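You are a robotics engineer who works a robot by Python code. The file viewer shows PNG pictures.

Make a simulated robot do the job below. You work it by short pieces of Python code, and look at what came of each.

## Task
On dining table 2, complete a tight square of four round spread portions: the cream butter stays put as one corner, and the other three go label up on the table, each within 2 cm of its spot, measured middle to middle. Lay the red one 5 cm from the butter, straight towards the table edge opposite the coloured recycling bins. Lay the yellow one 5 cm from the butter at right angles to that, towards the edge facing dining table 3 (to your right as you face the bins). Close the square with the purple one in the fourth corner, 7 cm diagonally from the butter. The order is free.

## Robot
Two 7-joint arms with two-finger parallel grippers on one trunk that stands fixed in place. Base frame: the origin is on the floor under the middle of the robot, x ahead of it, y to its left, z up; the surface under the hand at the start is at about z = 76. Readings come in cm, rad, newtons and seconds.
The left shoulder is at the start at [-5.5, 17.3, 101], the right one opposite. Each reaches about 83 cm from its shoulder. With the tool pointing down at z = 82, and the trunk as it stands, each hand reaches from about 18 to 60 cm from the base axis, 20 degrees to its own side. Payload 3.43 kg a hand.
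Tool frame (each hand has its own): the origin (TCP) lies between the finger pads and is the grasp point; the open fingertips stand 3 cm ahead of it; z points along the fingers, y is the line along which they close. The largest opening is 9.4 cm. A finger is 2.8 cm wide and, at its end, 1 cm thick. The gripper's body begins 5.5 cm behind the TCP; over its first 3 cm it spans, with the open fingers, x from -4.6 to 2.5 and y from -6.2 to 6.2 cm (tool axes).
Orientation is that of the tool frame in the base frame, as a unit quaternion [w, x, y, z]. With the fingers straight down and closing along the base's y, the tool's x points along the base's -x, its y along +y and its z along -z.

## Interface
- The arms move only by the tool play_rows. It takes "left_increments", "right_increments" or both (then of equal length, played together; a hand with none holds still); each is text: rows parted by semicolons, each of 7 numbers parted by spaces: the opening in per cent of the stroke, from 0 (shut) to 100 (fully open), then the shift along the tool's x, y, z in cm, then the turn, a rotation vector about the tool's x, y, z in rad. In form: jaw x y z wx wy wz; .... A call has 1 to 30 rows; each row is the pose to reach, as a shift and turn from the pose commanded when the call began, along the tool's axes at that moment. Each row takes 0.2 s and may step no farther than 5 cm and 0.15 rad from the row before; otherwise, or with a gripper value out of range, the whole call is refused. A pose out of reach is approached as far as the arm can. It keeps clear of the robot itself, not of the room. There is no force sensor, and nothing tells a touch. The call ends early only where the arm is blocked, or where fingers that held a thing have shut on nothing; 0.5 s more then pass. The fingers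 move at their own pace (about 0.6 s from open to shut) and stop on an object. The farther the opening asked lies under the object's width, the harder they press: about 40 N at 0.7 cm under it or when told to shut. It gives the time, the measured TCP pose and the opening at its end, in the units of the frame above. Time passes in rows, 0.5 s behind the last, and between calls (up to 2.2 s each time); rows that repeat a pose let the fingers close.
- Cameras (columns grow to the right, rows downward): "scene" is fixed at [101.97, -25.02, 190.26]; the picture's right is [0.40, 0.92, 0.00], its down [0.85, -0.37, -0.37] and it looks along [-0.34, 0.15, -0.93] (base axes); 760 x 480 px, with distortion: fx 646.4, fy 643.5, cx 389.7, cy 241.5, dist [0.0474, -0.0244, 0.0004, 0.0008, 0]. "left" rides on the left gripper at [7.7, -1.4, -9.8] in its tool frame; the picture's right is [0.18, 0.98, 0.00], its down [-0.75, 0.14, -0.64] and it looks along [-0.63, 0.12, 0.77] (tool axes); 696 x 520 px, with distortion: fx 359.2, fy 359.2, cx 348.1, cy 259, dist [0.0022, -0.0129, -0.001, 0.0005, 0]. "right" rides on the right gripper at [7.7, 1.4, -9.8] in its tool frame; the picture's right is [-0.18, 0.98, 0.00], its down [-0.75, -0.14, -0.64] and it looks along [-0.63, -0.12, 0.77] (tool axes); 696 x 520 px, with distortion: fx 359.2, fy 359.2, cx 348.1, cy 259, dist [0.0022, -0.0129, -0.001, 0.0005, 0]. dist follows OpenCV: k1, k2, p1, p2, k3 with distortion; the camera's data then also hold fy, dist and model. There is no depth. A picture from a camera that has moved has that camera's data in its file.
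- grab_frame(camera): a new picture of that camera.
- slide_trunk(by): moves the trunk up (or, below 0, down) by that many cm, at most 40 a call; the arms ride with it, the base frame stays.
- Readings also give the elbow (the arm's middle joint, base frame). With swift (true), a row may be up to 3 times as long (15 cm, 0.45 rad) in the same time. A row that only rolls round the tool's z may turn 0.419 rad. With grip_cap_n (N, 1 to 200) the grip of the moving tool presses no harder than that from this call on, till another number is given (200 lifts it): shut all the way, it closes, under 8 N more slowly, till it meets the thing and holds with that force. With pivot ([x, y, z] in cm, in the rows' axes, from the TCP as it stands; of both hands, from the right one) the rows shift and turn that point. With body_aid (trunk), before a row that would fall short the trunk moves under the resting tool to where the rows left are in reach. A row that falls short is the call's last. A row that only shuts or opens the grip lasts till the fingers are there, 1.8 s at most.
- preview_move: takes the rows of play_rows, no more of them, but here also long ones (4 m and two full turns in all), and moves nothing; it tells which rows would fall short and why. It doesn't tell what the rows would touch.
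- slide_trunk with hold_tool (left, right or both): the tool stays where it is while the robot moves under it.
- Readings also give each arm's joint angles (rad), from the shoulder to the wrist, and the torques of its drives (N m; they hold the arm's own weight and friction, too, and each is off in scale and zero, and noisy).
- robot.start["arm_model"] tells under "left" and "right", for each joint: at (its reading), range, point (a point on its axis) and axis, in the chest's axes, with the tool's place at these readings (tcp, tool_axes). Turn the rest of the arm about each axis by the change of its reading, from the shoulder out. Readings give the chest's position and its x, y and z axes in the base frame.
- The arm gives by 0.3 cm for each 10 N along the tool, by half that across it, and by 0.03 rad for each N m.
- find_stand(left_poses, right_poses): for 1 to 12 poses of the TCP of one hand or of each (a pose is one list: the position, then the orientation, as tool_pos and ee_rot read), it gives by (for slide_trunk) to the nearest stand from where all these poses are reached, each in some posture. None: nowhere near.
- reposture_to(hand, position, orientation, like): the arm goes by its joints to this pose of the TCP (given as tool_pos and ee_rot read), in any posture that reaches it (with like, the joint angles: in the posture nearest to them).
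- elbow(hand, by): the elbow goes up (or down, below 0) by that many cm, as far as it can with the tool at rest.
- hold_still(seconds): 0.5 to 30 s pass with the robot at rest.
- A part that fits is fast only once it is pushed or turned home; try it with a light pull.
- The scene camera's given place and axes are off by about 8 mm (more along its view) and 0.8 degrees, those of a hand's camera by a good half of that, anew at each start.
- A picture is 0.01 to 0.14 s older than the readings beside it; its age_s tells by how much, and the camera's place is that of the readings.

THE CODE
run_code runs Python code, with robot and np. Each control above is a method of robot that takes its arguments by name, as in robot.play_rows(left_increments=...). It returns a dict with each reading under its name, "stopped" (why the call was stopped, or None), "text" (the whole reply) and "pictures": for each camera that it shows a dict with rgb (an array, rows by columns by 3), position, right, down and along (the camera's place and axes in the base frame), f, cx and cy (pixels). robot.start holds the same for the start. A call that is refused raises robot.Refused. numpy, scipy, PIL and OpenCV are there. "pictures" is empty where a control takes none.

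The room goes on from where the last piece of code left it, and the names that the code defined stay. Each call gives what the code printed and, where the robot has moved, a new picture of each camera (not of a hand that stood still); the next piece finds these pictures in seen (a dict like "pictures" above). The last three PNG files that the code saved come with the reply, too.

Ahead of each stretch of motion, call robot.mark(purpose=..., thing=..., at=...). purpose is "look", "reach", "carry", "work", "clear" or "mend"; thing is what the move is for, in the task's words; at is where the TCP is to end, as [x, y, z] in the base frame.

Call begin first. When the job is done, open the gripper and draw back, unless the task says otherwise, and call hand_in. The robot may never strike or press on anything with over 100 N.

Request:
begin()

```text
The code runs in /workdir/runs/start0.
clock: 0.0
left_tool_pos: [36.33, 1.88, 96.58]
left_ee_rot: [0.0, 0.0, 1.0, 0.001]
left_finger_gap: 9.41
left_joint angles: [-0.611, 0.463, -0.136, 1.649, -0.353, 1.1, 0.635]
left_joint torques: [-7.02, -13.35, 2.51, -6.43, 0.03, 0.0, -0.03]
left_elbow: [13.03, 17.69, 127.54]
right_tool_pos: [33.35, -27.1, 103.75]
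right_ee_rot: [0.0, -0.001, 1.0, 0.0]
right_finger_gap: 9.4
right_joint angles: [0.014, 0.056, 0.033, 1.698, -0.368, 1.267, 0.084]
right_joint torques: [-3.73, -9.12, 1.67, -5.42, 0.01, -0.02, -0.15]
right_elbow: [3.89, -28.25, 129.7]
trunk travel left (down, up): [-28.6, 4.9]
chest position: [-8.45, 0.03, 101.32]
chest axes: [[0.9905, 0.0, -0.1377], [0.0, 1.0, 0.0], [0.1377, 0.0, 0.9905]]
at 0 s; pictures: scene, right, left
```

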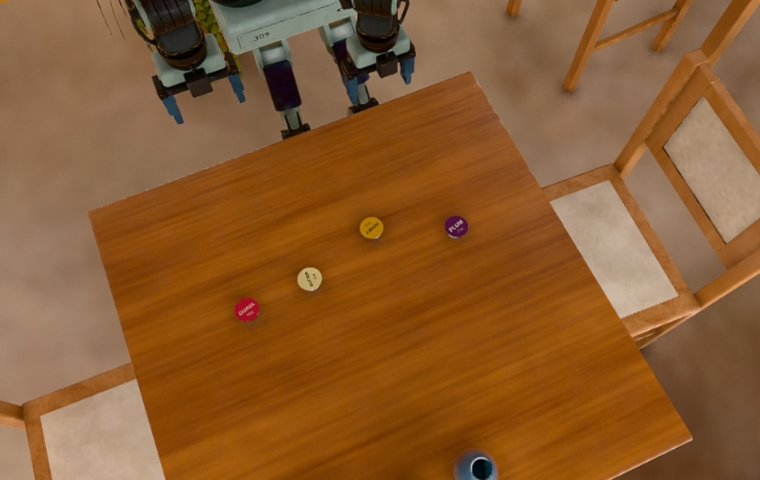

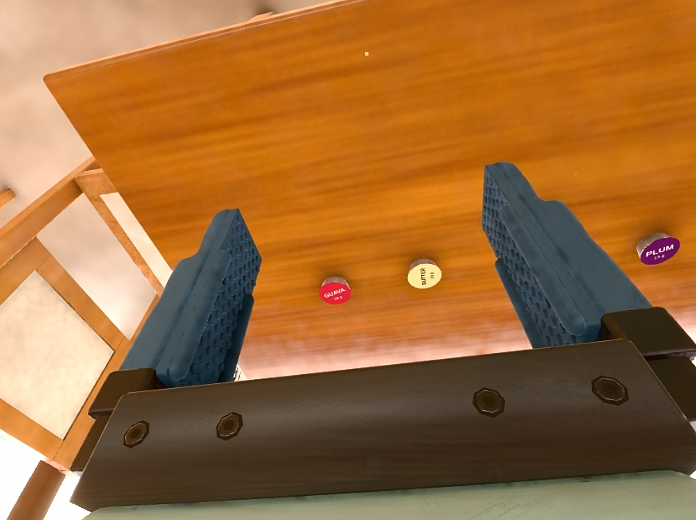

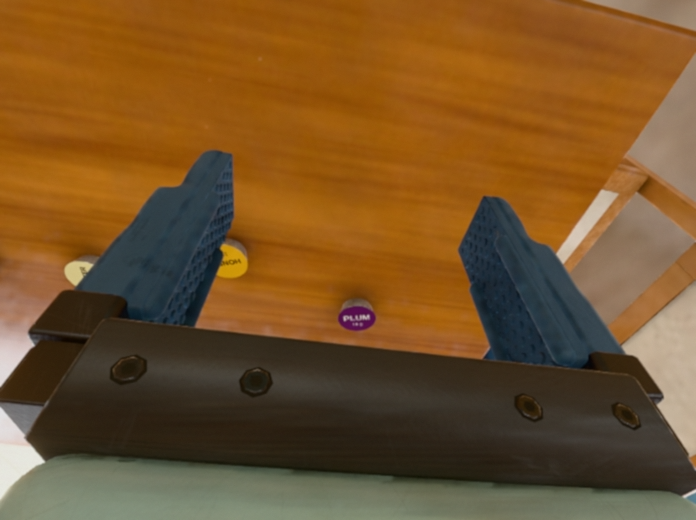

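```python
import numpy as np, cv2
from PIL import Image
S=robot.start
print(S.keys())
for k,v in S['pictures'].items():
    print(k,{a:(b if a!='rgb' else b.shape) for a,b in v.items()})
print(S['arm_model'])
for k,v in S['pictures'].items():
    Image.fromarray(v['rgb']).resize((v['rgb'].shape[1]*2,v['rgb'].shape[0]*2),Image.LANCZOS).save(f'{k}0.png')
```

```text
dict_keys(['stopped', 'text', 'clock', 'left_tool_pos', 'left_ee_rot', 'left_finger_gap', 'left_joint angles', 'left_joint torques', 'left_elbow', 'right_tool_pos', 'right_ee_rot', 'right_finger_gap', 'right_joint angles', 'right_joint torques', 'right_elbow', 'trunk travel left (down, up)', 'chest position', 'chest axes', 'pictures', 'arm_model'])
scene {'position': array([101.97, -25.02, 190.26]), 'right': array([0.3955, 0.9185, 0.    ]), 'down': array([ 0.8516, -0.3667, -0.3746]), 'along': array([-0.344 ,  0.1481, -0.9272]), 'f': 646.4, 'cx': 389.7, 'cy': 241.5, 'fy': 643.5, 'dist': array([ 0.0474, -0.0244,  0.0004,  0.0008,  0.    ]), 'model': 'radial', 'age_s': 0.044, 'rgb': (480, 760, 3)}
right {'position': array([ 25.57, -25.73, 113.58]), 'right': array([1.843e-01, 9.828e-01, 4.000e-04]), 'down': array([ 0.7525, -0.1414,  0.6432]), 'along': array([ 0.6322, -0.1182, -0.7657]), 'f': 359.2, 'cx': 348.1, 'cy': 259.0, 'fy': 359.2, 'dist': array([ 0.0022, -0.0129, -0.001 ,  0.0005,  0.    ]), 'model': 'radial', 'age_s': 0.023, 'rgb': (520, 696, 3)}
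left {'position': array([ 28.61,   0.56, 106.45]), 'right': array([-0.1849,  0.9828,  0.0011]), 'down': array([0.7524, 0.1409, 0.6435]), 'along': array([ 0.6322,  0.1199, -0.7655]), 'f': 359.2, 'cx': 348.1, 'cy': 259.0, 'fy': 359.2, 'dist': array([ 0.0022, -0.0129, -0.001 ,  0.0005,  0.    ]), 'model': 'radial', 'age_s': 0.036, 'rgb': (520, 696, 3)}
{'left': {'at': [-0.61087, 0.46286, -0.13579, 1.64881, -0.35256, 1.09938, 0.6353], 'range': [[-2.25147, 2.25147], [-1.46608, 2.05949], [-2.56563, 2.56563], [0.03491, 2.56563], [-2.86234, 2.86234], [-2.00713, 2.00713], [-3.00197, 3.00197]], 'point': [[3.0, 11.92, -14.85], [3.0, 17.34, 0.0], [6.54, 17.98, 8.98], [17.65, 17.62, 28.94], [26.52, 12.67, 28.81], [42.17, 1.97, 21.71], [43.13, 1.97, 14.77]], 'axis': [[0.0, 0.3429, 0.9394], [0.5735, 0.7695, -0.2809], [-0.3658, -0.0662, -0.9283], [0.469, 0.8484, -0.2453], [-0.773, 0.5287, 0.3508], [0.5877, 0.805, 0.0818], [-0.138, 0.0002, 0.9904]], 'slides': [False, False, False, False, False, False, False], 'tcp': [45.0, 1.97, 1.4], 'tool_axes': [[-0.9904, -0.0001, -0.138], [-0.0001, 1.0, -0.0002], [0.138, -0.0002, -0.9904]]}, 'right': {'at': [0.01396, 0.05585, 0.03281, 1.69855, -0.36861, 1.26728, 0.08412], 'range': [[-2.25147, 2.25147], [-1.46608, 2.05949], [-2.56563, 2.56563], [0.03491, 2.56563], [-2.86234, 2.86234], [-2.00713, 2.00713], [-3.00197, 3.00197]], 'point': [[3.0, -11.92, -14.85], [3.0, -17.34, 0.0], [3.54, -20.66, 9.07], [8.34, -28.28, 30.07], [18.35, -28.7, 31.78], [38.24, -27.08, 28.44], [39.21, -27.08, 21.5]], 'axis': [[0.0, 0.3429, -0.9394], [0.0139, 0.9393, 0.3429], [0.0558, -0.3431, 0.9377], [-0.0188, 0.9386, 0.3446], [0.983, 0.0803, -0.165], [-0.0834, 0.9965, -0.0116], [0.1377, 0.0, -0.9905]], 'slides': [False, False, False, False, False, False, False], 'tcp': [41.07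, -27.08, 8.13], 'tool_axes': [[-0.9905, -0.0001, -0.1377], [-0.0001, 1.0, 0.0], [0.1377, 0.0, -0.9905]]}}
at 0 s; pictures: scene0.png, right0.png, left0.png
```

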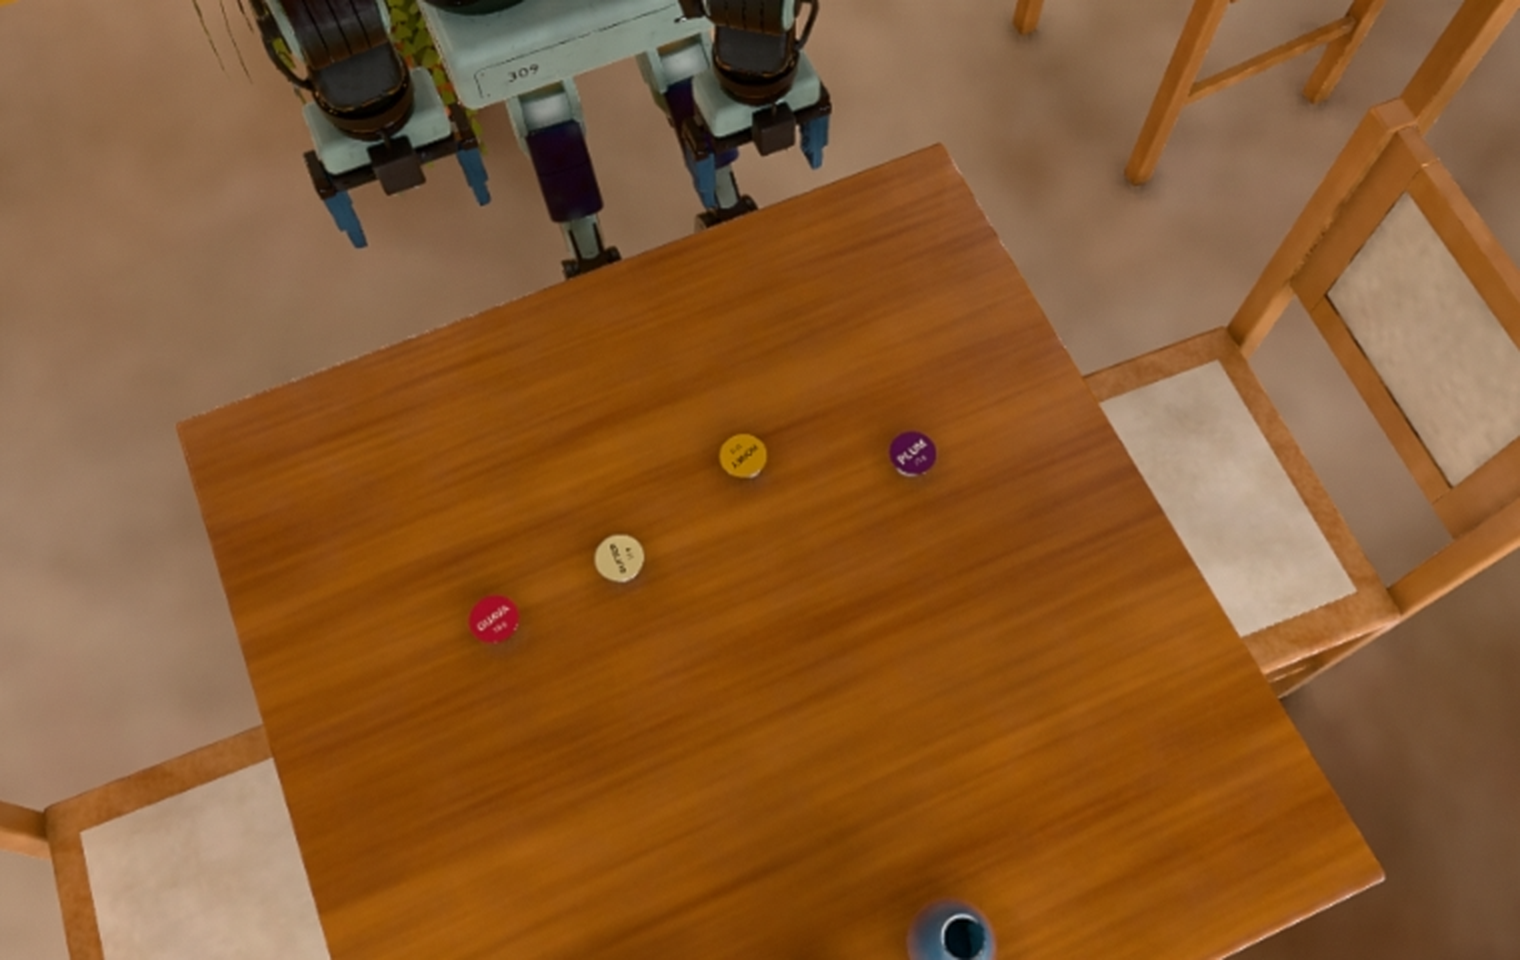

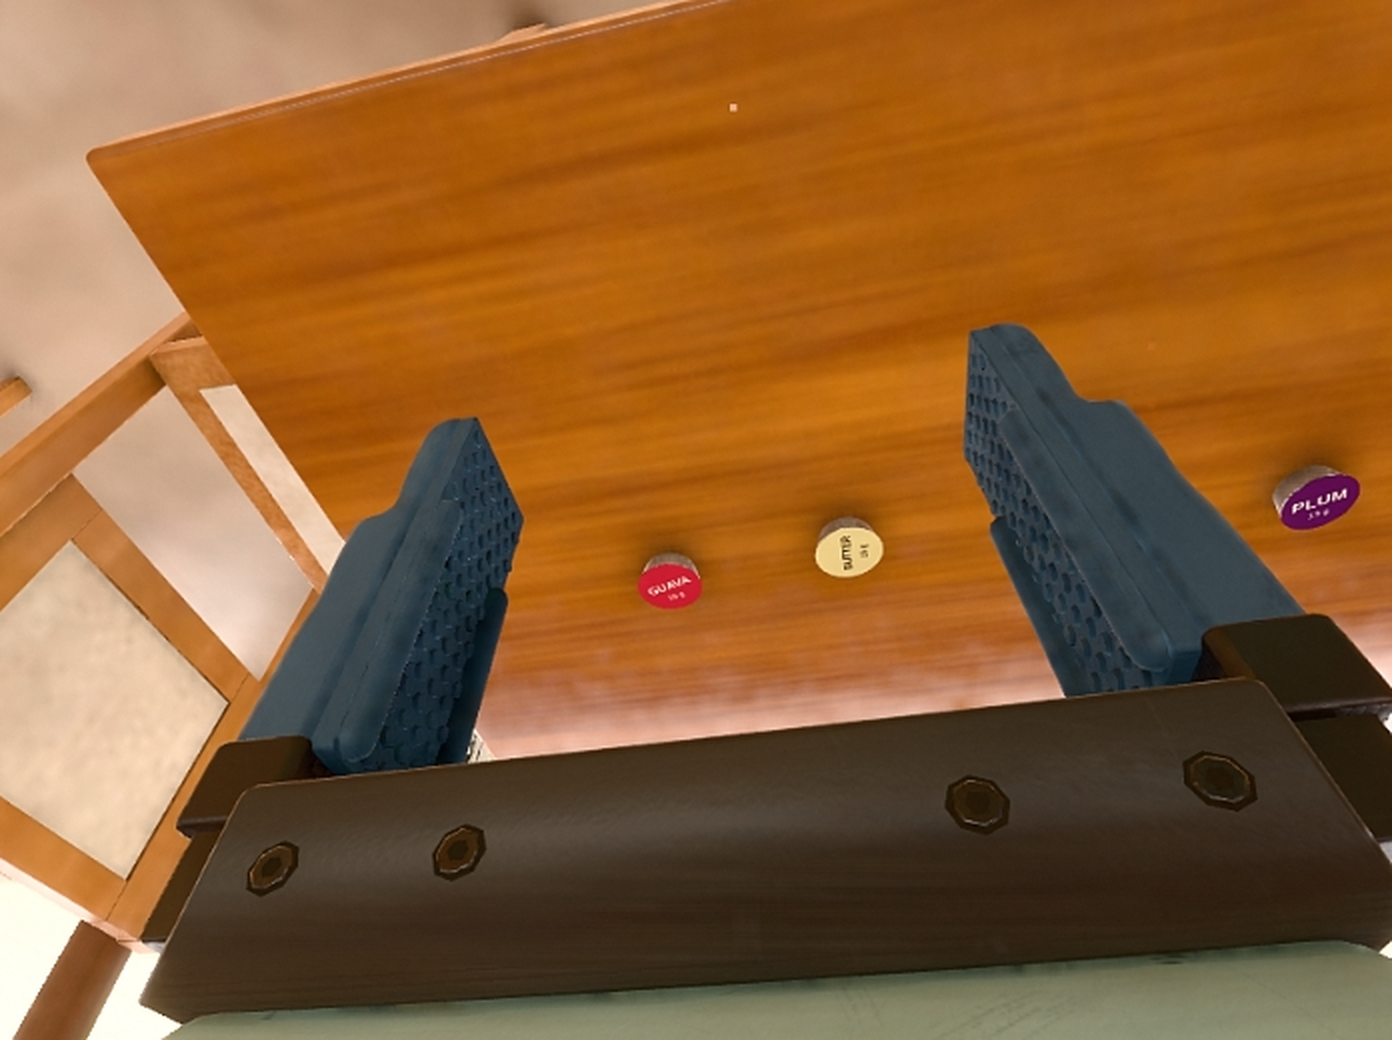

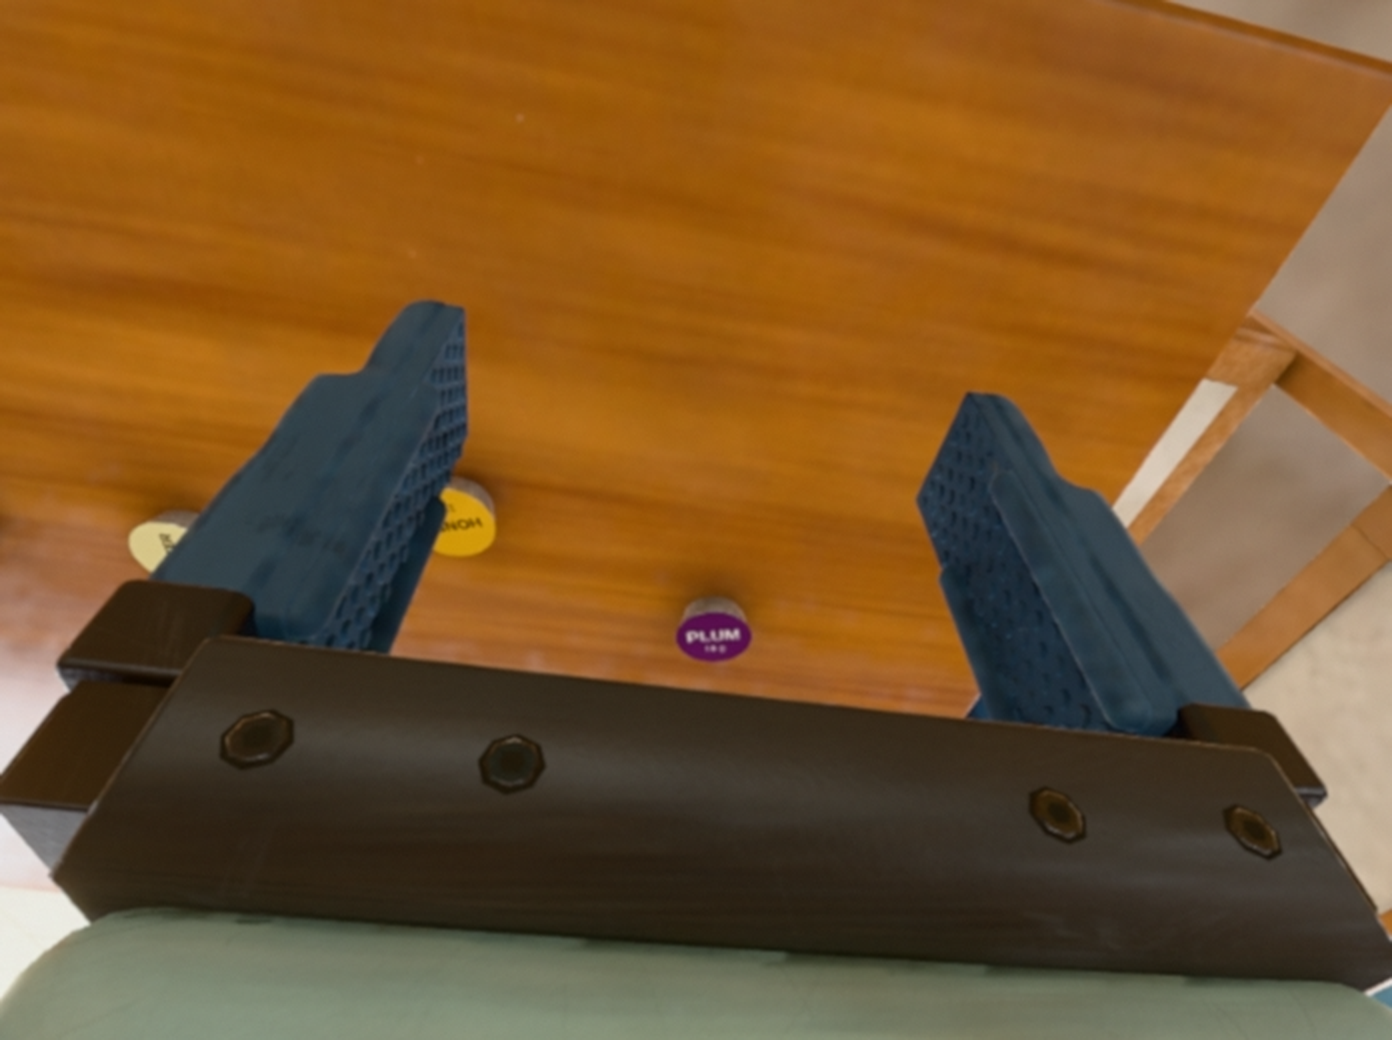

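```python
from scipy.spatial.transform import Rotation as Rot
def ray(p,u,v):
    K=np.array([[p['f'],0,p['cx']],[0,p.get('fy',p['f']),p['cy']],[0,0,1.]])
    n=cv2.undistortPoints(np.array([[[u,v]]],float),K,np.array(p['dist'],float))[0,0]
    d=n[0]*np.array(p['right'])+n[1]*np.array(p['down'])+np.array(p['along'])
    return np.array(p['position'],float),d/np.linalg.norm(d)
def onz(p,u,v,z):
    o,d=ray(p,u,v); return o+d*(z-o[2])/d[2]
def proj(p,X):
    X=np.atleast_2d(np.array(X,float))-p['position']
    Xc=X@np.array([p['right'],p['down'],p['along']]).T
    K=np.array([[p['f'],0,p['cx']],[0,p.get('fy',p['f']),p['cy']],[0,0,1.]])
    return cv2.projectPoints(Xc,np.zeros(3),np.zeros(3),K,np.array(p['dist'],float))[0][:,0]
def tri(rs):
    A=np.zeros((3,3));b=np.zeros(3)
    for o,d in rs:
        M=np.eye(3)-np.outer(d,d);A+=M;b+=M@o
    X=np.linalg.solve(A,b)
    return X,[float(np.linalg.norm(np.cross(X-o,d))) for o,d in rs]
np.set_printoptions(precision=3,suppress=True)
P=S['pictures']
obs={'red':{'scene':(247,309.5),'right':(335,293)},
'butter':{'scene':(309.5,278.5),'right':(424.5,275.5)},
'yellow':{'scene':(371.5,227.5)},
'purple':{'scene':(456.3,226.3),'right':(659.5,250.5),'left':(356.5,318)}}
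for n,o in obs.items():
    print(n,[ (c,onz(P[c],*uv,77.5)) for c,uv in o.items()])
    if len(o)>1: print('   ',tri([ray(P[c],*uv) for c,uv in o.items()]))
for uv in [(88.5,212),(471,71.5),(692,438),(165,479),(606,479)]:
    print(uv,onz(P['scene'],*uv,76))
print(onz(P['right'],43,77,76), tri([ray(P['right'],43,77),ray(P['scene'],88.5,212)]))
print(ray(P['left'],692,500))
print('vase',onz(P['scene'],476,470,80))
```

```text
red [('scene', array([ 62.151, -35.852,  77.5  ])), ('right', array([ 61.236, -34.302,  77.5  ]))]
    (array([ 61.994, -35.208,  76.752]), [0.7165346090526751, 0.7165346090526674])
butter [('scene', array([ 61.07 , -23.458,  77.5  ])), ('right', array([ 60.176, -21.599,  77.5  ]))]
    (array([ 60.771, -22.493,  76.916]), [0.9598497740474946, 0.9598497740475037])
yellow [('scene', array([56.124, -9.044, 77.5  ]))]
purple [('scene', array([62.263,  5.838, 77.5  ])), ('right', array([61.428,  8.532, 77.5  ])), ('left', array([61.588,  7.846, 77.5  ]))]
    (array([61.593,  7.377, 77.372]), [1.5231427437578982, 1.0732681104429995, 0.48523971043308567])
(88.5, 212) [ 30.96  -57.637  76.   ]
(471, 71.5) [30.455 24.572 76.   ]
(692, 438) [112.412  25.667  76.   ]
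(165, 479) [ 83.81  -57.462  76.   ]
(606, 479) [112.46    9.144  76.   ]
[ 28.637 -56.284  76.   ] (array([ 28.949, -58.621,  72.944]), [0.13375895386756295, 0.13375895386754003])
(array([ 28.61,   0.56, 106.45]), array([ 0.621,  0.756, -0.206]))
vase [102.879 -10.397  80.   ]
at 0 s; pictures: none, as the robot has not moved
```

```python
def Rtool(yaw=0,tilt=0,tdir=None):
    # yaw about base z of the down-pointing tool; tilt: fingertips swing outward along direction tdir (default = yaw)
    R=Rot.from_euler('z',yaw,degrees=True)*Rot.from_quat([0,1,0,0])
    if tdir is None: tdir=yaw
    a=np.radians(tdir); ax=np.array([np.sin(a),-np.cos(a),0])
    return Rot.from_rotvec(ax*np.radians(tilt))*R
def q(R):
    x,y,z,w=R.as_quat(); return [float(w),float(x),float(y),float(z)]
print(Rtool(0,30).as_matrix())
for uv,z in [((0,3),76),((18,0),76),((570,90),0),((657,50),0),((513,15),0)]:
    print(uv,onz(P['scene'],*uv,z))
for hand in ['right','left']:
  for name,pos in [('red',(61.5,-35)),('yellow',(55.5,-7.5)),('purple',(61.6,7.5)),('far',(66,-27.5)),('far2',(66,-17)),('near',(55.5,-17))]:
    for tilt in [0,15,30]:
        r=robot.find_stand(**{hand+'_poses':[[*pos,79.3]+q(Rtool(0,tilt))]})
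        print(hand,name,tilt,r['text'][:150].replace('\n',' '))
im=P['left']['rgb'][420:520,620:696]
Image.fromarray(im).resize((760,1000),Image.BICUBIC).save('z1.png')
im=P['right']['rgb'][340:520,0:280]
Image.fromarray(im).resize((1120,720),Image.BICUBIC).save('z2.png')
```

```text
[[-0.866  0.     0.5  ]
 [ 0.     1.     0.   ]
 [-0.5    0.    -0.866]]
(0, 3) [-26.623 -63.097  76.   ]
(18, 0) [-25.959 -59.326  76.   ]
(570, 90) [ 3.677 85.685  0.   ]
(657, 50) [  1.102 122.094   0.   ]
(513, 15) [-33.485  82.555   0.   ]
right red 0 by: None
right red 15 by: None
right red 30 by: None
right yellow 0 by: None
right yellow 15 by: 0.0
right yellow 30 by: 0.0
right purple 0 by: None
right purple 15 by: None
right purple 30 by: None
right far 0 by: None
right far 15 by: None
right far 30 by: None
right far2 0 by: None
right far2 15 by: None
right far2 30 by: None
right near 0 by: None
right near 15 by: 0.0
right near 30 by: 0.0
left red 0 by: None
left red 15 by: None
left red 30 by: None
left yellow 0 by: None
left yellow 15 by: None
left yellow 30 by: 0.0
left purple 0 by: None
left purple 15 by: None
left purple 30 by: 0.0
left far 0 by: None
left far 15 by: None
left far 30 by: None
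left far2 0 by: None
left far2 15 by: None
left far2 30 by: None
left near 0 by: None
left near 15 by: None
left near 30 by: None
at 0 s; pictures: scene, z1.png, z2.png
```

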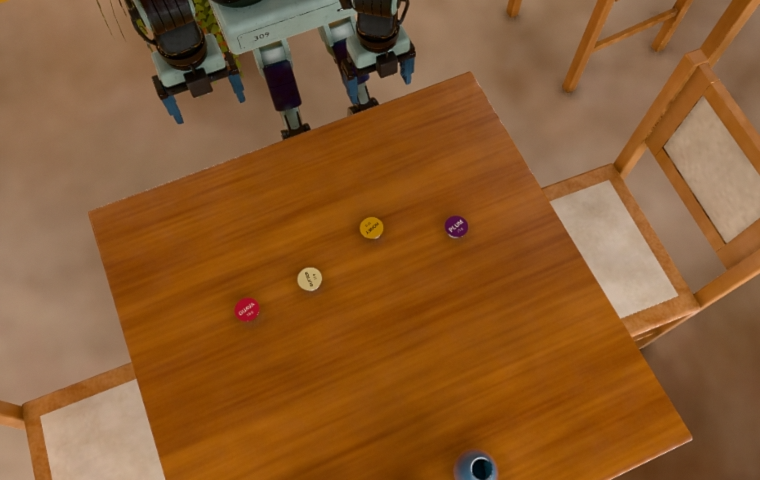

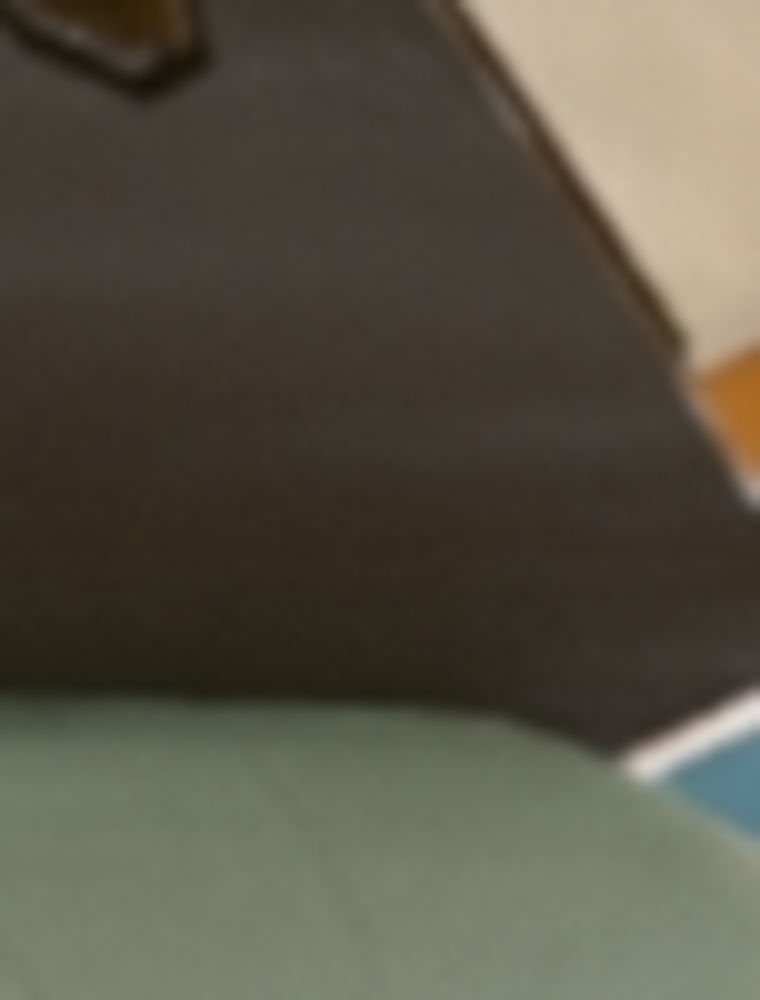

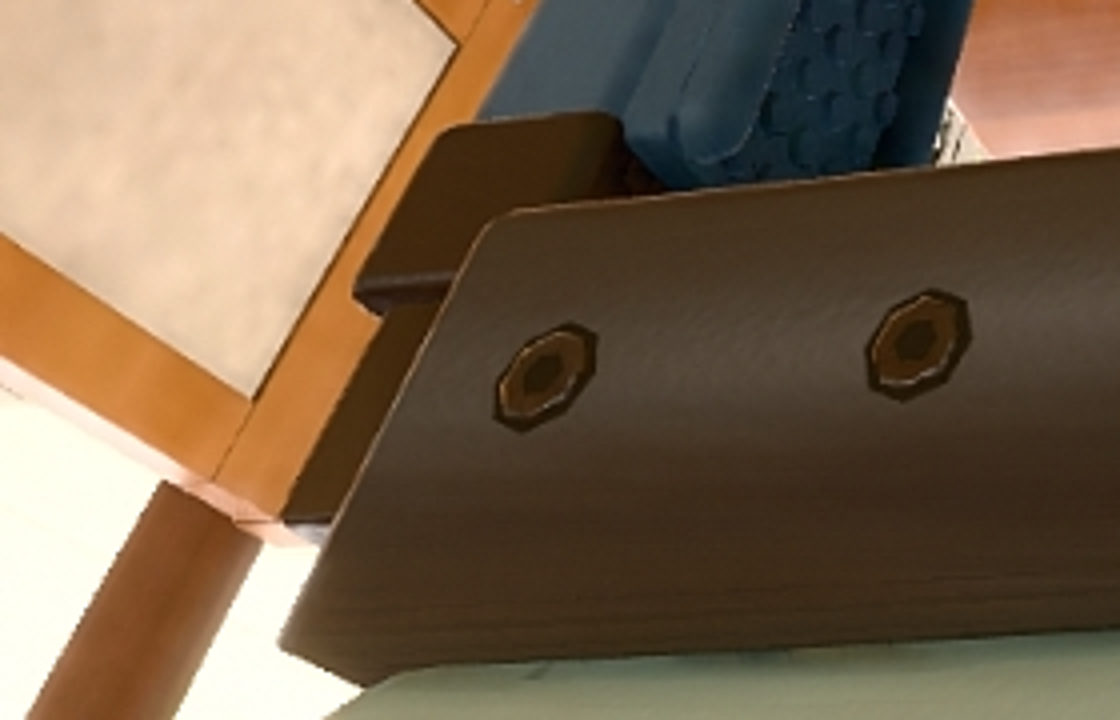

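```python
import time
sh={'right':np.array([-5.5,-17.3]),'left':np.array([-5.5,17.3])}
t0=time.time()
for hand in ['right','left']:
  for name,pos in [('red',(61.5,-35)),('yellow',(55.5,-7.5)),('purple',(61.6,7.5)),('far',(66,-27.5)),('far2',(66,-17)),('near',(55.5,-17)),('near2',(55.5,-27.5)),('mid',(60.5,-17)),('mid2',(60.5,-27.5))]:
    d=np.array(pos)-sh[hand]; yaw=np.degrees(np.arctan2(d[1],d[0]))
    out=[]
    for tilt in [10,20,25,30,35,40,50,60]:
        r=robot.find_stand(**{hand+'_poses':[[*pos,79]+q(Rtool(yaw,tilt))]})
        out.append((tilt,r.get('by')))
    print(hand,name,round(yaw),out)
print(time.time()-t0, r.keys())
```

```text
right red -15 [(10, None), (20, None), (25, None), (30, 0.0), (35, 0.0), (40, 0.0), (50, 0.0), (60, 0.0)]
right yellow 9 [(10, 0.0), (20, 0.0), (25, 0.0), (30, 0.0), (35, 0.0), (40, 0.0), (50, 0.0), (60, 0.0)]
right purple 20 [(10, None), (20, None), (25, None), (30, None), (35, None), (40, None), (50, None), (60, None)]
right far -8 [(10, None), (20, None), (25, None), (30, None), (35, None), (40, None), (50, 0.0), (60, 0.0)]
right far2 0 [(10, None), (20, None), (25, None), (30, None), (35, None), (40, 0.0), (50, 0.0), (60, 0.0)]
right near 0 [(10, 0.0), (20, 0.0), (25, 0.0), (30, 0.0), (35, 0.0), (40, 0.0), (50, 0.0), (60, 0.0)]
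right near2 -9 [(10, 0.0), (20, 0.0), (25, 0.0), (30, 0.0), (35, 0.0), (40, 0.0), (50, 0.0), (60, 0.0)]
right mid 0 [(10, None), (20, 0.0), (25, 0.0), (30, 0.0), (35, 0.0), (40, 0.0), (50, 0.0), (60, 0.0)]
right mid2 -9 [(10, None), (20, None), (25, 0.0), (30, 0.0), (35, 0.0), (40, 0.0), (50, 0.0), (60, 0.0)]
left red -38 [(10, None), (20, None), (25, None), (30, None), (35, None), (40, None), (50, None), (60, None)]
left yellow -22 [(10, None), (20, 0.0), (25, 0.0), (30, 0.0), (35, 0.0), (40, 0.0), (50, 0.0), (60, 0.0)]
left purple -8 [(10, None), (20, None), (25, 0.0), (30, 0.0), (35, 0.0), (40, 0.0), (50, 0.0), (60, 0.0)]
left far -32 [(10, None), (20, None), (25, None), (30, None), (35, None), (40, None), (50, None), (60, None)]
left far2 -26 [(10, None), (20, None), (25, None), (30, None), (35, None), (40, None), (50, None), (60, None)]
left near -29 [(10, None), (20, None), (25, None), (30, None), (35, 0.0), (40, 0.0), (50, 0.0), (60, 0.0)]
left near2 -36 [(10, None), (20, None), (25, None), (30, None), (35, None), (40, None), (50, None), (60, 0.0)]
left mid -27 [(10, None), (20, None), (25, None), (30, None), (35, None), (40, None), (50, None), (60, 0.0)]
left mid2 -34 [(10, None), (20, None), (25, None), (30, None), (35, None), (40, None), (50, None), (60, None)]
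11.294656038284302 dict_keys(['stopped', 'text', 'by', 'pictures'])
at 0 s; pictures: scene
```

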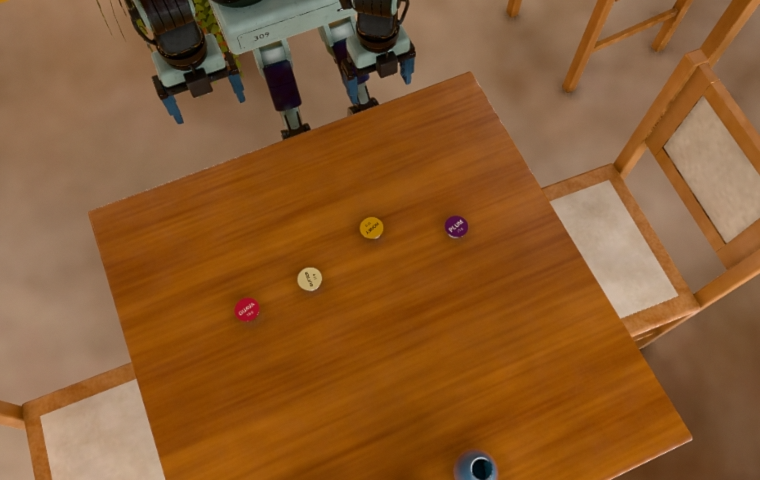

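```python
from scipy.spatial.transform import Slerp
from scipy.optimize import least_squares
from scipy.interpolate import PchipInterpolator
def Rq(qq): return Rot.from_quat([qq[1],qq[2],qq[3],qq[0]])
cmd={h:[np.array(S[h+'_tool_pos'],float),Rq(S[h+'_ee_rot']),100.] for h in ['left','right']}
last=S
AM=S['arm_model']
def fk(h,qs,st=None,full=False):
    st=st or last
    m=AM[h];R=np.eye(3);t=np.zeros(3);pts=[]
    for i in range(7):
        p=np.array(m['point'][i]);a=np.array(m['axis'][i]);a=a/np.linalg.norm(a)
        pts.append(R@p+t)
        Ri=Rot.from_rotvec(a*(qs[i]-m['at'][i])).as_matrix()
        t=R@(p-Ri@p)+t;R=R@Ri
    C=np.array(st['chest axes']).T;c=np.array(st['chest position'])
    X=C@(R@np.array(m['tcp'])+t)+c; RR=C@R@np.array(m['tool_axes']).T
    if full: return X,RR,[C@p+c for p in pts]
    return X,RR
for h in ['left','right']:
    print(fk(h,S[h+'_joint angles'],full=True))
def ik(h,pos,R,q0=None):
    m=AM[h];lo,hi=np.array(m['range']).T
    q0=np.clip(np.array(last[h+'_joint angles'] if q0 is None else q0),lo+.03,hi-.03)
    def f(x):
        X,RR=fk(h,x);return np.r_[X-pos,30*(Rot.from_matrix(RR)*R.inv()).as_rotvec(),0.02*(x-q0)]
    r=least_squares(f,q0,bounds=(lo+.02,hi-.02));return r.x,np.linalg.norm(r.fun[:6])
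def rows_of(h,poses):
    p0,R0,_=cmd[h];out=[]
    for p,R,j in poses:
        d=R0.inv().apply(np.array(p)-p0);w=(R0.inv()*R).as_rotvec()
        out.append(' '.join(['%.1f'%j]+['%.3f'%x for x in d]+['%.4f'%x for x in w]))
    return '; '.join(out)
def path(h,wps,n=None,vmax=3.2,wmax=0.11,ease=True):
    # smooth path from the commanded pose through waypoints (pos,R,jaw)
    W=[cmd[h]]+[[np.array(p,float),R,j] for p,R,j in wps]
    seg=[max(np.linalg.norm(b[0]-a[0])/vmax,(b[1]*a[1].inv()).magnitude()/wmax,1e-3) for a,b in zip(W,W[1:])]
    T=np.r_[0,np.cumsum(seg)]
    if n is None: n=max(2,int(np.ceil(T[-1]*1.3))+1)
    u=np.arange(1,n+1)/n
    if ease: u=0.45*u+0.55*(3*u**2-2*u**3)
    s=np.clip(u*T[-1],0,T[-1])
    pp=PchipInterpolator(T,np.array([w[0] for w in W]))(s)
    RR=Slerp(T,Rot.concatenate([w[1] for w in W]))(s)
    jj=np.interp(s,T,[w[2] for w in W])
    return [[pp[i],RR[i],float(jj[i])] for i in range(n)]
def preview(**hp):
    r=robot.preview_move(**{h+'_increments':rows_of(h,p) for h,p in hp.items()});print(r['text']);return r
def play(extra={},**hp):
    global last
    r=robot.play_rows(**{h+'_increments':rows_of(h,p) for h,p in hp.items()},**extra)
    last=r
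    for h,p in hp.items():
        cmd[h]=list(p[-1])
        print(h,'cmd',cmd[h][0],'meas',r[h+'_tool_pos'],'rot err',(Rq(r[h+'_ee_rot'])*cmd[h][1].inv()).as_rotvec(),'gap',r[h+'_finger_gap'],'q',r[h+'_joint angles'],'tau',r[h+'_joint torques'],'elbow',r[h+'_elbow'])
    print('stopped:',r['stopped'],'chest',r['chest position'])
    if r['stopped']: print(r['text'])
    return r
pl=path('left',[((47,8,94),Rtool(25,48),100)],n=13)
pr=path('right',[((48,-31.5,94),Rtool(-15,45),100)],n=13)
preview(left=pl,right=pr)
```

```text
(array([36.304,  2.016, 96.499]), array([[-1.   ,  0.   , -0.   ],
       [ 0.   ,  1.   ,  0.001],
       [ 0.   ,  0.001, -1.   ]]), [array([-7.523, 11.95 , 86.198]), array([ -5.479,  17.37 , 100.907]), array([ -0.735,  18.009, 109.314]), array([ 13.019,  17.646, 127.553]), array([ 21.787,  12.696, 126.2  ]), array([ 36.308,   1.997, 117.006]), array([ 36.299,   2.004, 110.   ])])
(array([ 33.37 , -27.036, 103.729]), array([[-1.   , -0.   ,  0.001],
       [-0.   ,  1.   ,  0.001],
       [-0.001,  0.001, -1.   ]]), [array([ -7.523, -11.89 ,  86.198]), array([ -5.478, -17.31 , 100.907]), array([ -3.693, -20.63 , 109.816]), array([  3.956, -28.249, 129.955]), array([ 14.106, -28.669, 130.274]), array([ 33.35 , -27.049, 124.235]), array([ 33.36 , -27.045, 117.228])])
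every row is in reach
at 0 s; pictures: scene
```

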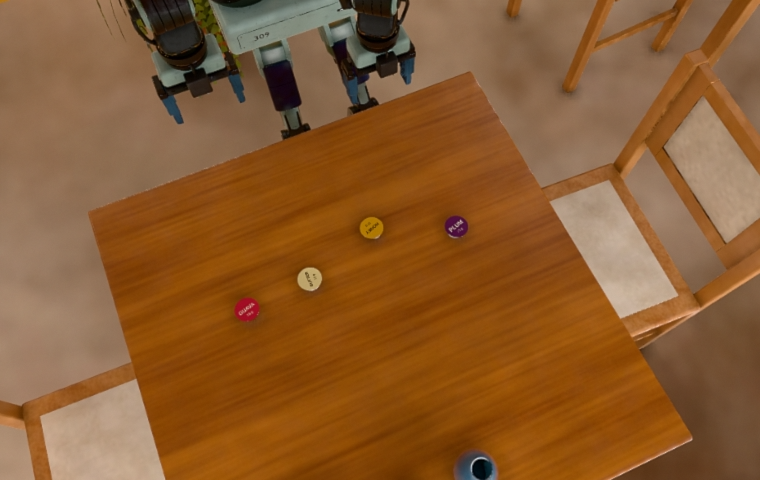

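```python
robot.mark(purpose='look',thing='coloured recycling bins and dining table 3',at=[48,-31.5,94])
r=play(left=pl,right=pr)
```

```text
left cmd [47.  8. 94.] meas [47.02, 7.94, 93.91] rot err [-0.005  0.002 -0.004] gap 9.41 q [-1.028, 0.665, -0.742, 1.883, -1.382, 0.532, 2.007] tau [-7.84, -11.47, -0.68, -6.15, -0.31, 0.41, -0.01] elbow [11.54, 9.01, 127.21]
right cmd [ 48.  -31.5  94. ] meas [48.04, -31.49, 93.89] rot err [ 0.002  0.    -0.   ] gap 9.4 q [-0.201, 0.297, -0.403, 1.915, -1.847, 0.173, 1.738] tau [-4.42, -10.84, 0.9, -5.54, -0.06, 0.03, -0.21] elbow [10.99, -26.59, 127.14]
stopped: None chest [-8.45, 0.04, 101.32]
at 3 s; pictures: scene, right, left
```

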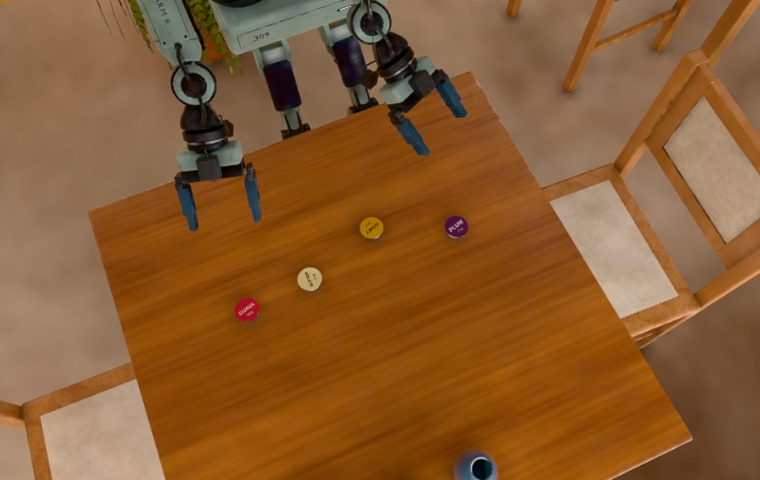

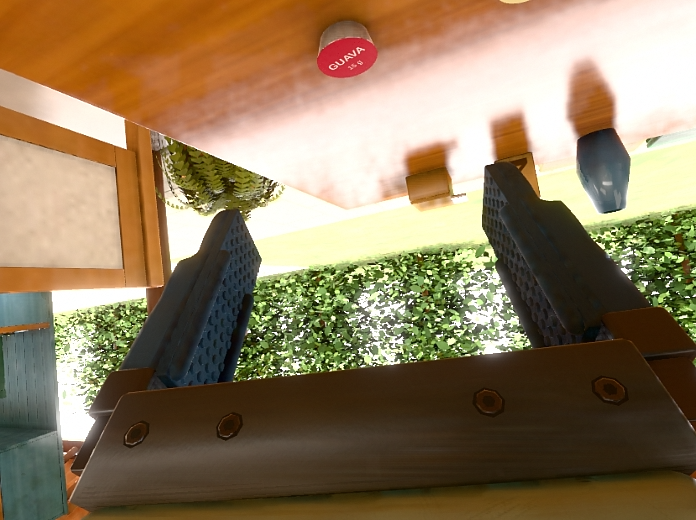

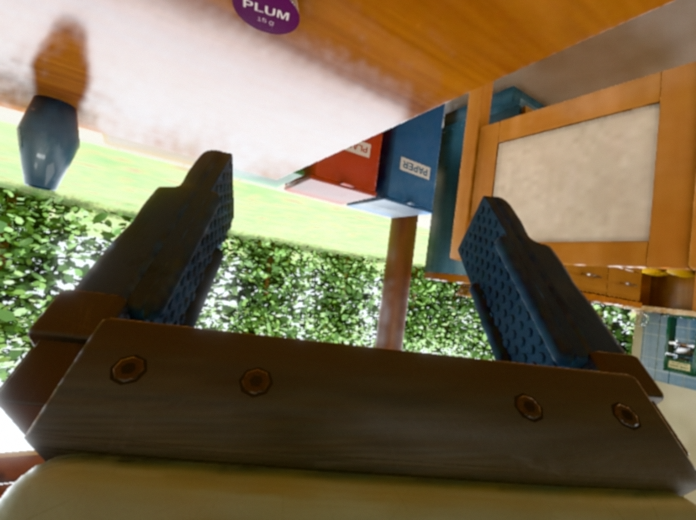

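```python
P1=dict(seen)
for k in ['left','right']:
    Image.fromarray(P1[k]['rgb'][::-1,::-1]).resize((1392,1040),Image.LANCZOS).save(k+'1.png')
Image.fromarray(P1['left']['rgb'][70:300,230:560][::-1,::-1]).resize((1320,920),Image.LANCZOS).save('z1.png')
p=P1['left']
print(p['position'])
for n,uv in dict(blue_a=(432,212),blue_b=(380,198),blue_c=(346,206),blue_d=(393,218),red_a=(376,196),red_b=(309,178),red_c=(284,189),red_d=(343,204),gr=(303,174),gr2=(279,185),blue_edge=(443,108)).items():
    o,d=ray(p,*uv); print(n,'az',np.degrees(np.arctan2(d[1],d[0])).round(1),'el',np.degrees(np.arcsin(d[2])).round(1),[onz(p,*uv,z)[:2] for z in (60,70,75)])
print(tri([ray(P['left'],683,497),ray(p,380,198)]),tri([ray(P['left'],690,493),ray(p,432,212)]))
```

```text
[36.31  1.52 94.67]
blue_a az 43.8 el -11.7 [array([157.576, 117.811]), array([122.598,  84.269]), array([105.11 ,  67.498])]
blue_b az 35.4 el -12.9 [array([159.623,  89.112]), array([124.056,  63.847]), array([106.272,  51.215])]
blue_c az 30.2 el -11.0 [array([191.068,  91.434]), array([146.431,  65.5  ]), array([124.112,  52.533])]
blue_d az 37.9 el -10.1 [array([190.229, 121.247]), array([145.833,  86.713]), array([123.636,  69.447])]
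red_a az 34.7 el -13.1 [array([158.428,  86.1  ]), array([123.205,  61.705]), array([105.593,  49.507])]
red_b az 23.7 el -14.3 [array([160.798,  56.074]), array([124.892,  40.339]), array([106.938,  32.471])]
red_c az 20.1 el -12.0 [array([189.734,  57.524]), array([145.481,  41.371]), array([123.355,  33.294])]
red_d az 29.6 el -11.2 [array([188.466,  88.076]), array([144.579,  63.11 ]), array([122.636,  50.628])]
gr az 22.6 el -14.7 [array([157.914,  52.227]), array([122.839,  37.602]), array([105.302,  30.289])]
gr2 az 19.2 el -12.4 [array([184.725,  53.204]), array([141.917,  38.296]), array([120.513,  30.843])]
blue_edge az 43.4 el -26.6 [array([86.684, 49.123]), array([72.155, 35.393]), array([64.89 , 28.527])]
(array([ 17.917, -11.633, 104.931]), [4.950517419483961, 4.950517419483964]) (array([ 11.782, -20.996, 107.007]), [5.404629177140069, 5.404629177140082])
at 3 s; pictures: left1.png, right1.png, z1.png
```

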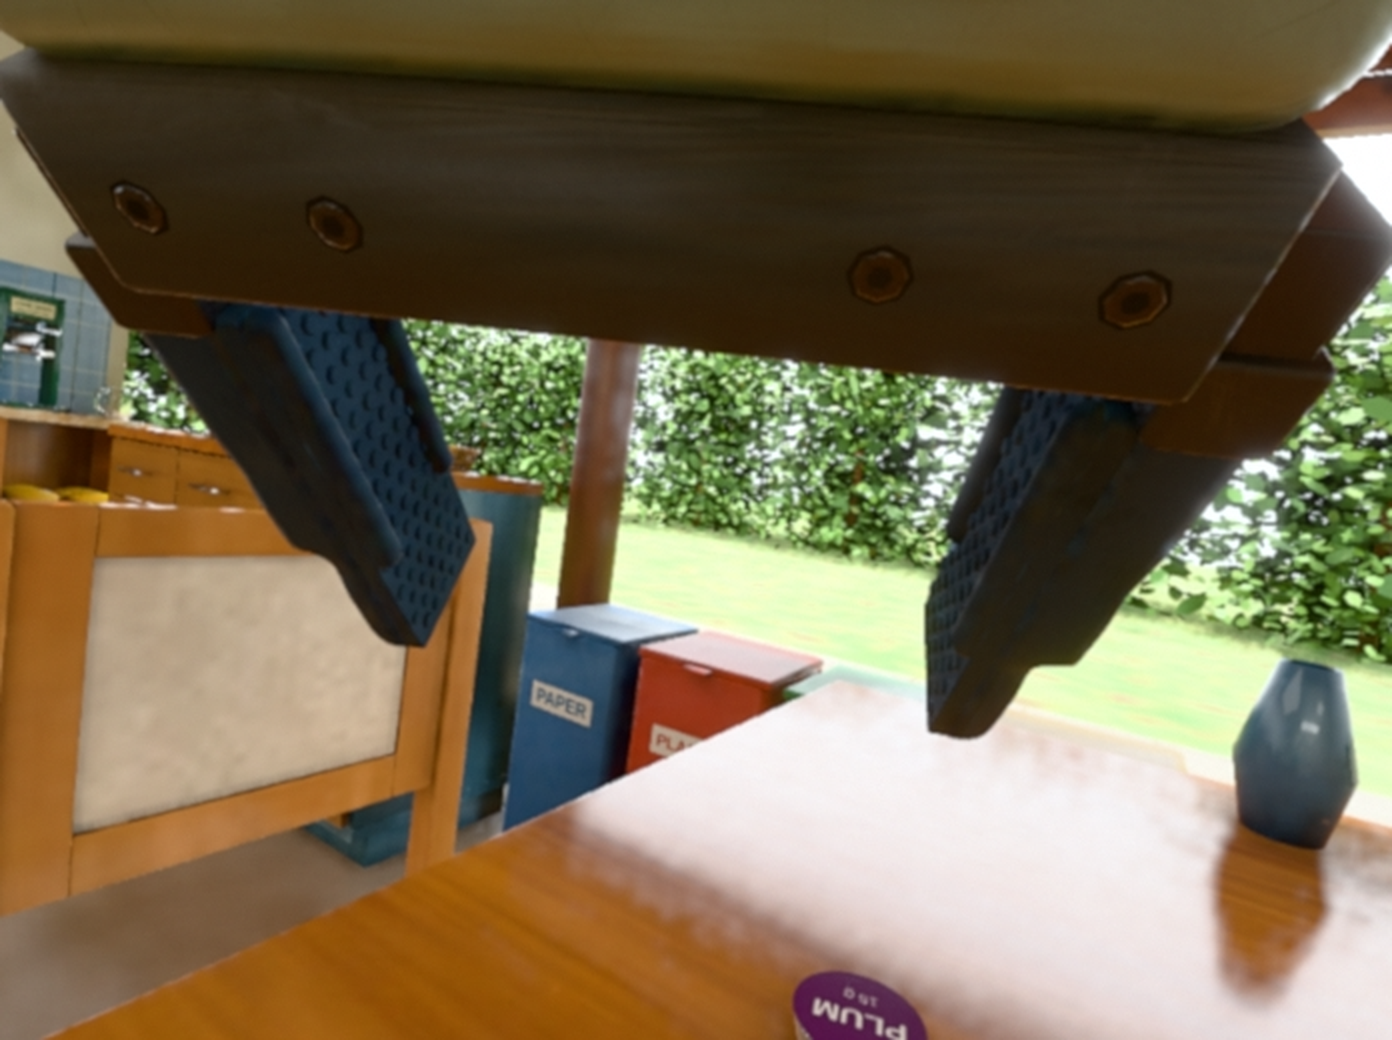

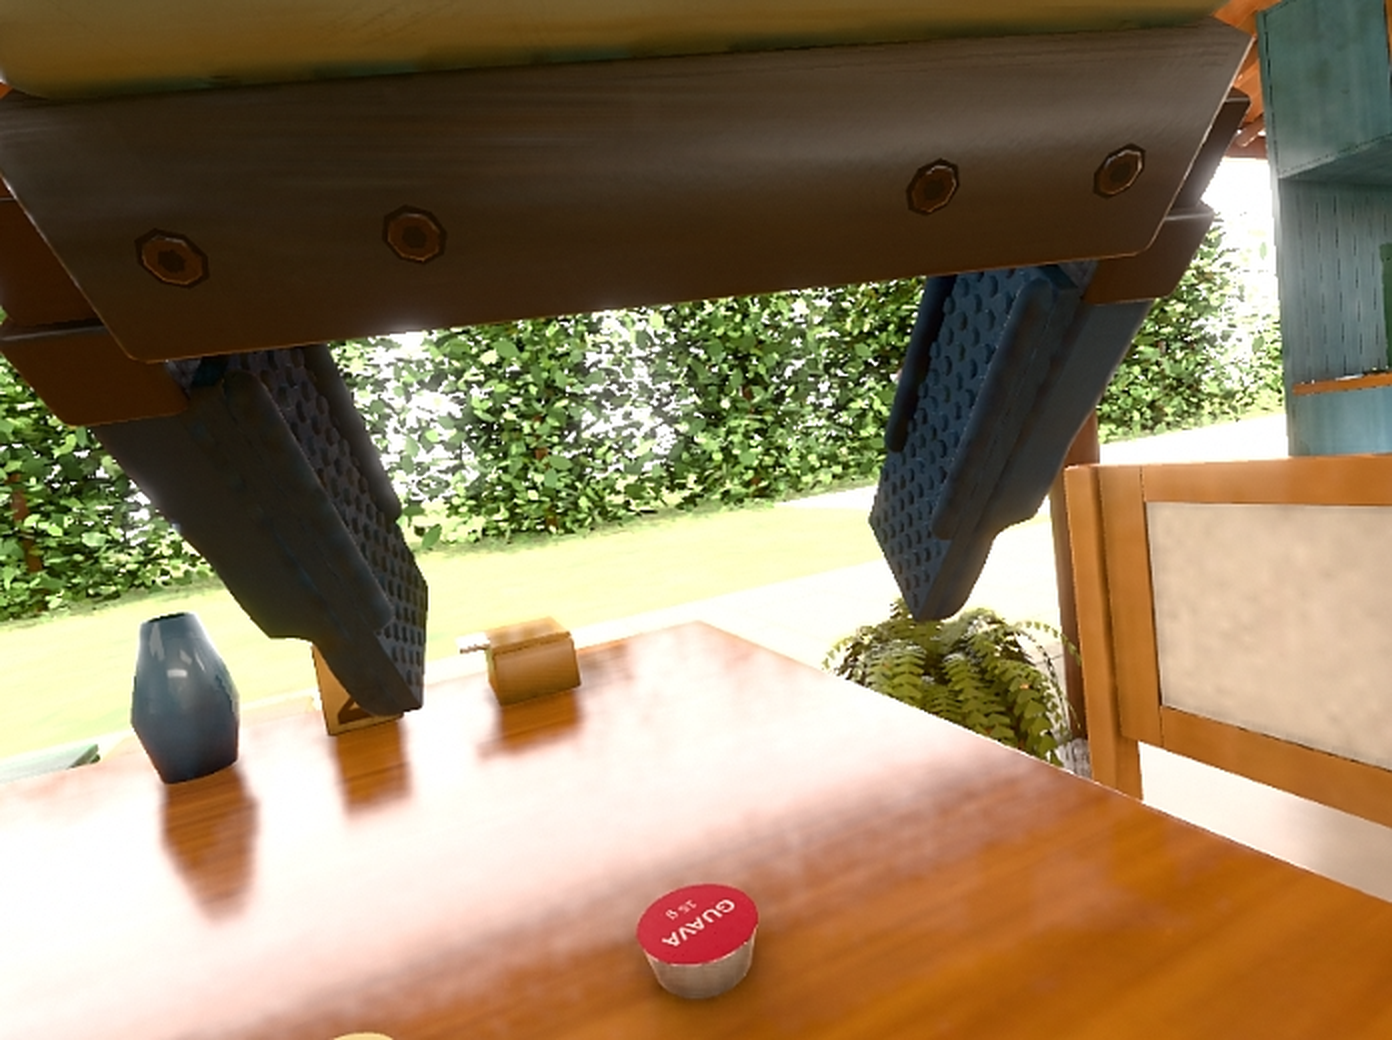

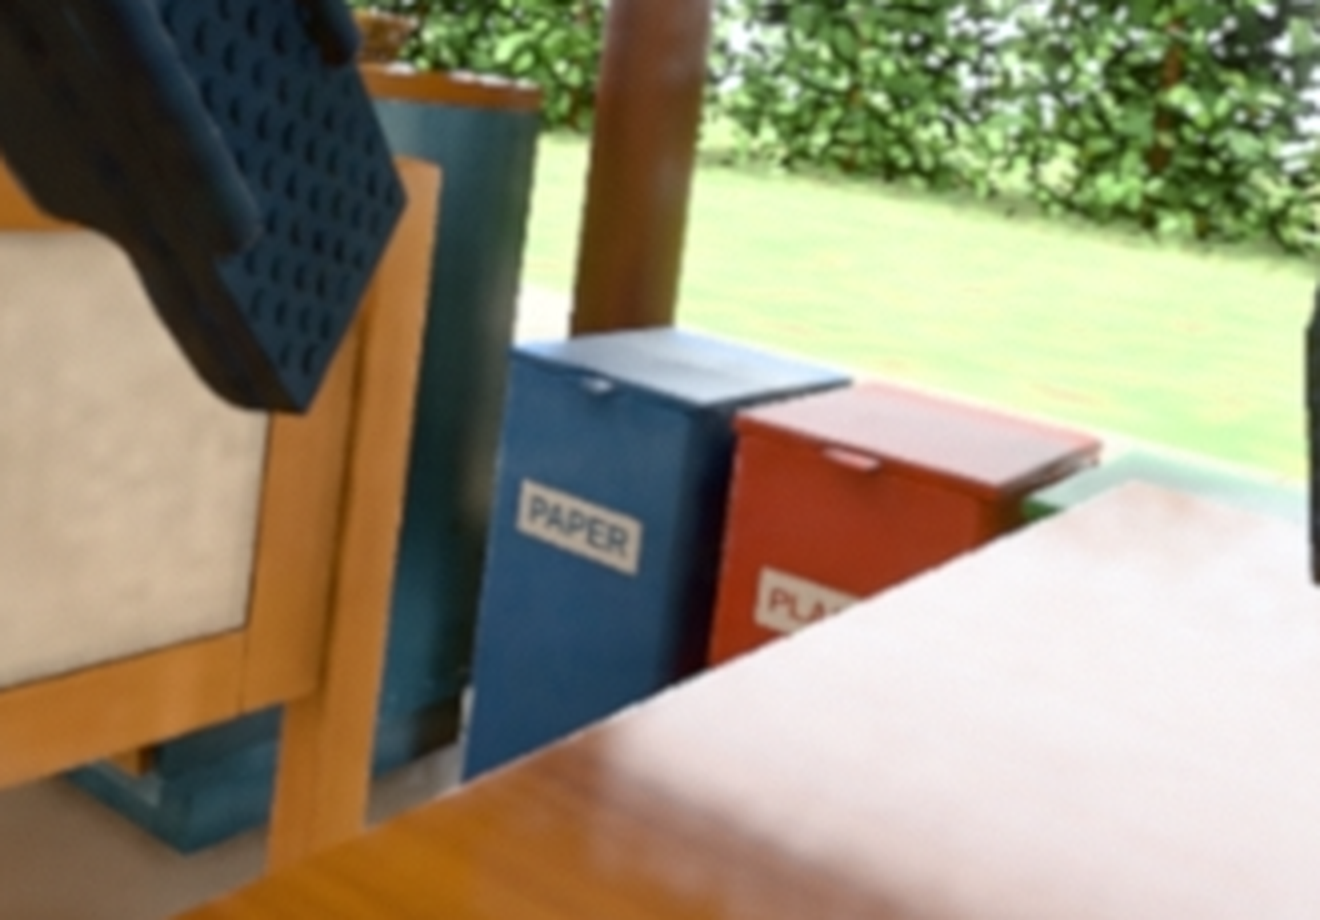

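```python
p=P1['right']
for z in (55,60,65): print(z,onz(p,646,147,z),onz(P1['left'],284,189,z),onz(P1['left'],343,204,z),onz(P1['left'],279,185,z))
def ok(hand,pos,R):
    return robot.find_stand(**{hand+'_poses':[[float(x) for x in pos]+q(R)]}).get('by')
for yaw in [20,35,50,65,80]:
    print('right purple',yaw,[(t,ok('right',(61.6,7.5,79.1),Rtool(yaw,t))) for t in (30,35,40,45,50,55)])
for yaw in [-35,-50,-65,-80]:
    print('left spot',yaw,[(t,ok('left',(55.3,-27.3,79.1),Rtool(yaw,t))) for t in (30,35,40,45,50,55)])
```

```text
55 [205.03   34.281  55.   ] [211.86   65.601  55.   ] [210.41  100.559  55.   ] [206.129  60.657  55.   ]
60 [184.141  26.717  60.   ] [189.734  57.524  60.   ] [188.466  88.076  60.   ] [184.725  53.204  60.   ]
65 [163.252  19.153  65.   ] [167.607  49.447  65.   ] [166.523  75.593  65.   ] [163.321  45.75   65.   ]
right purple 20 [(30, None), (35, None), (40, None), (45, None), (50, -20.0), (55, -20.0)]
right purple 35 [(30, None), (35, None), (40, None), (45, None), (50, -10.0), (55, 0.0)]
right purple 50 [(30, None), (35, None), (40, None), (45, None), (50, 0.0), (55, 0.0)]
right purple 65 [(30, None), (35, None), (40, None), (45, None), (50, None), (55, None)]
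right purple 80 [(30, None), (35, None), (40, None), (45, None), (50, None), (55, None)]
left spot -35 [(30, None), (35, None), (40, None), (45, None), (50, None), (55, None)]
left spot -50 [(30, None), (35, None), (40, None), (45, None), (50, None), (55, None)]
left spot -65 [(30, None), (35, None), (40, None), (45, None), (50, None), (55, None)]
left spot -80 [(30, None), (35, None), (40, None), (45, None), (50, None), (55, None)]
at 3 s; pictures: scene
```

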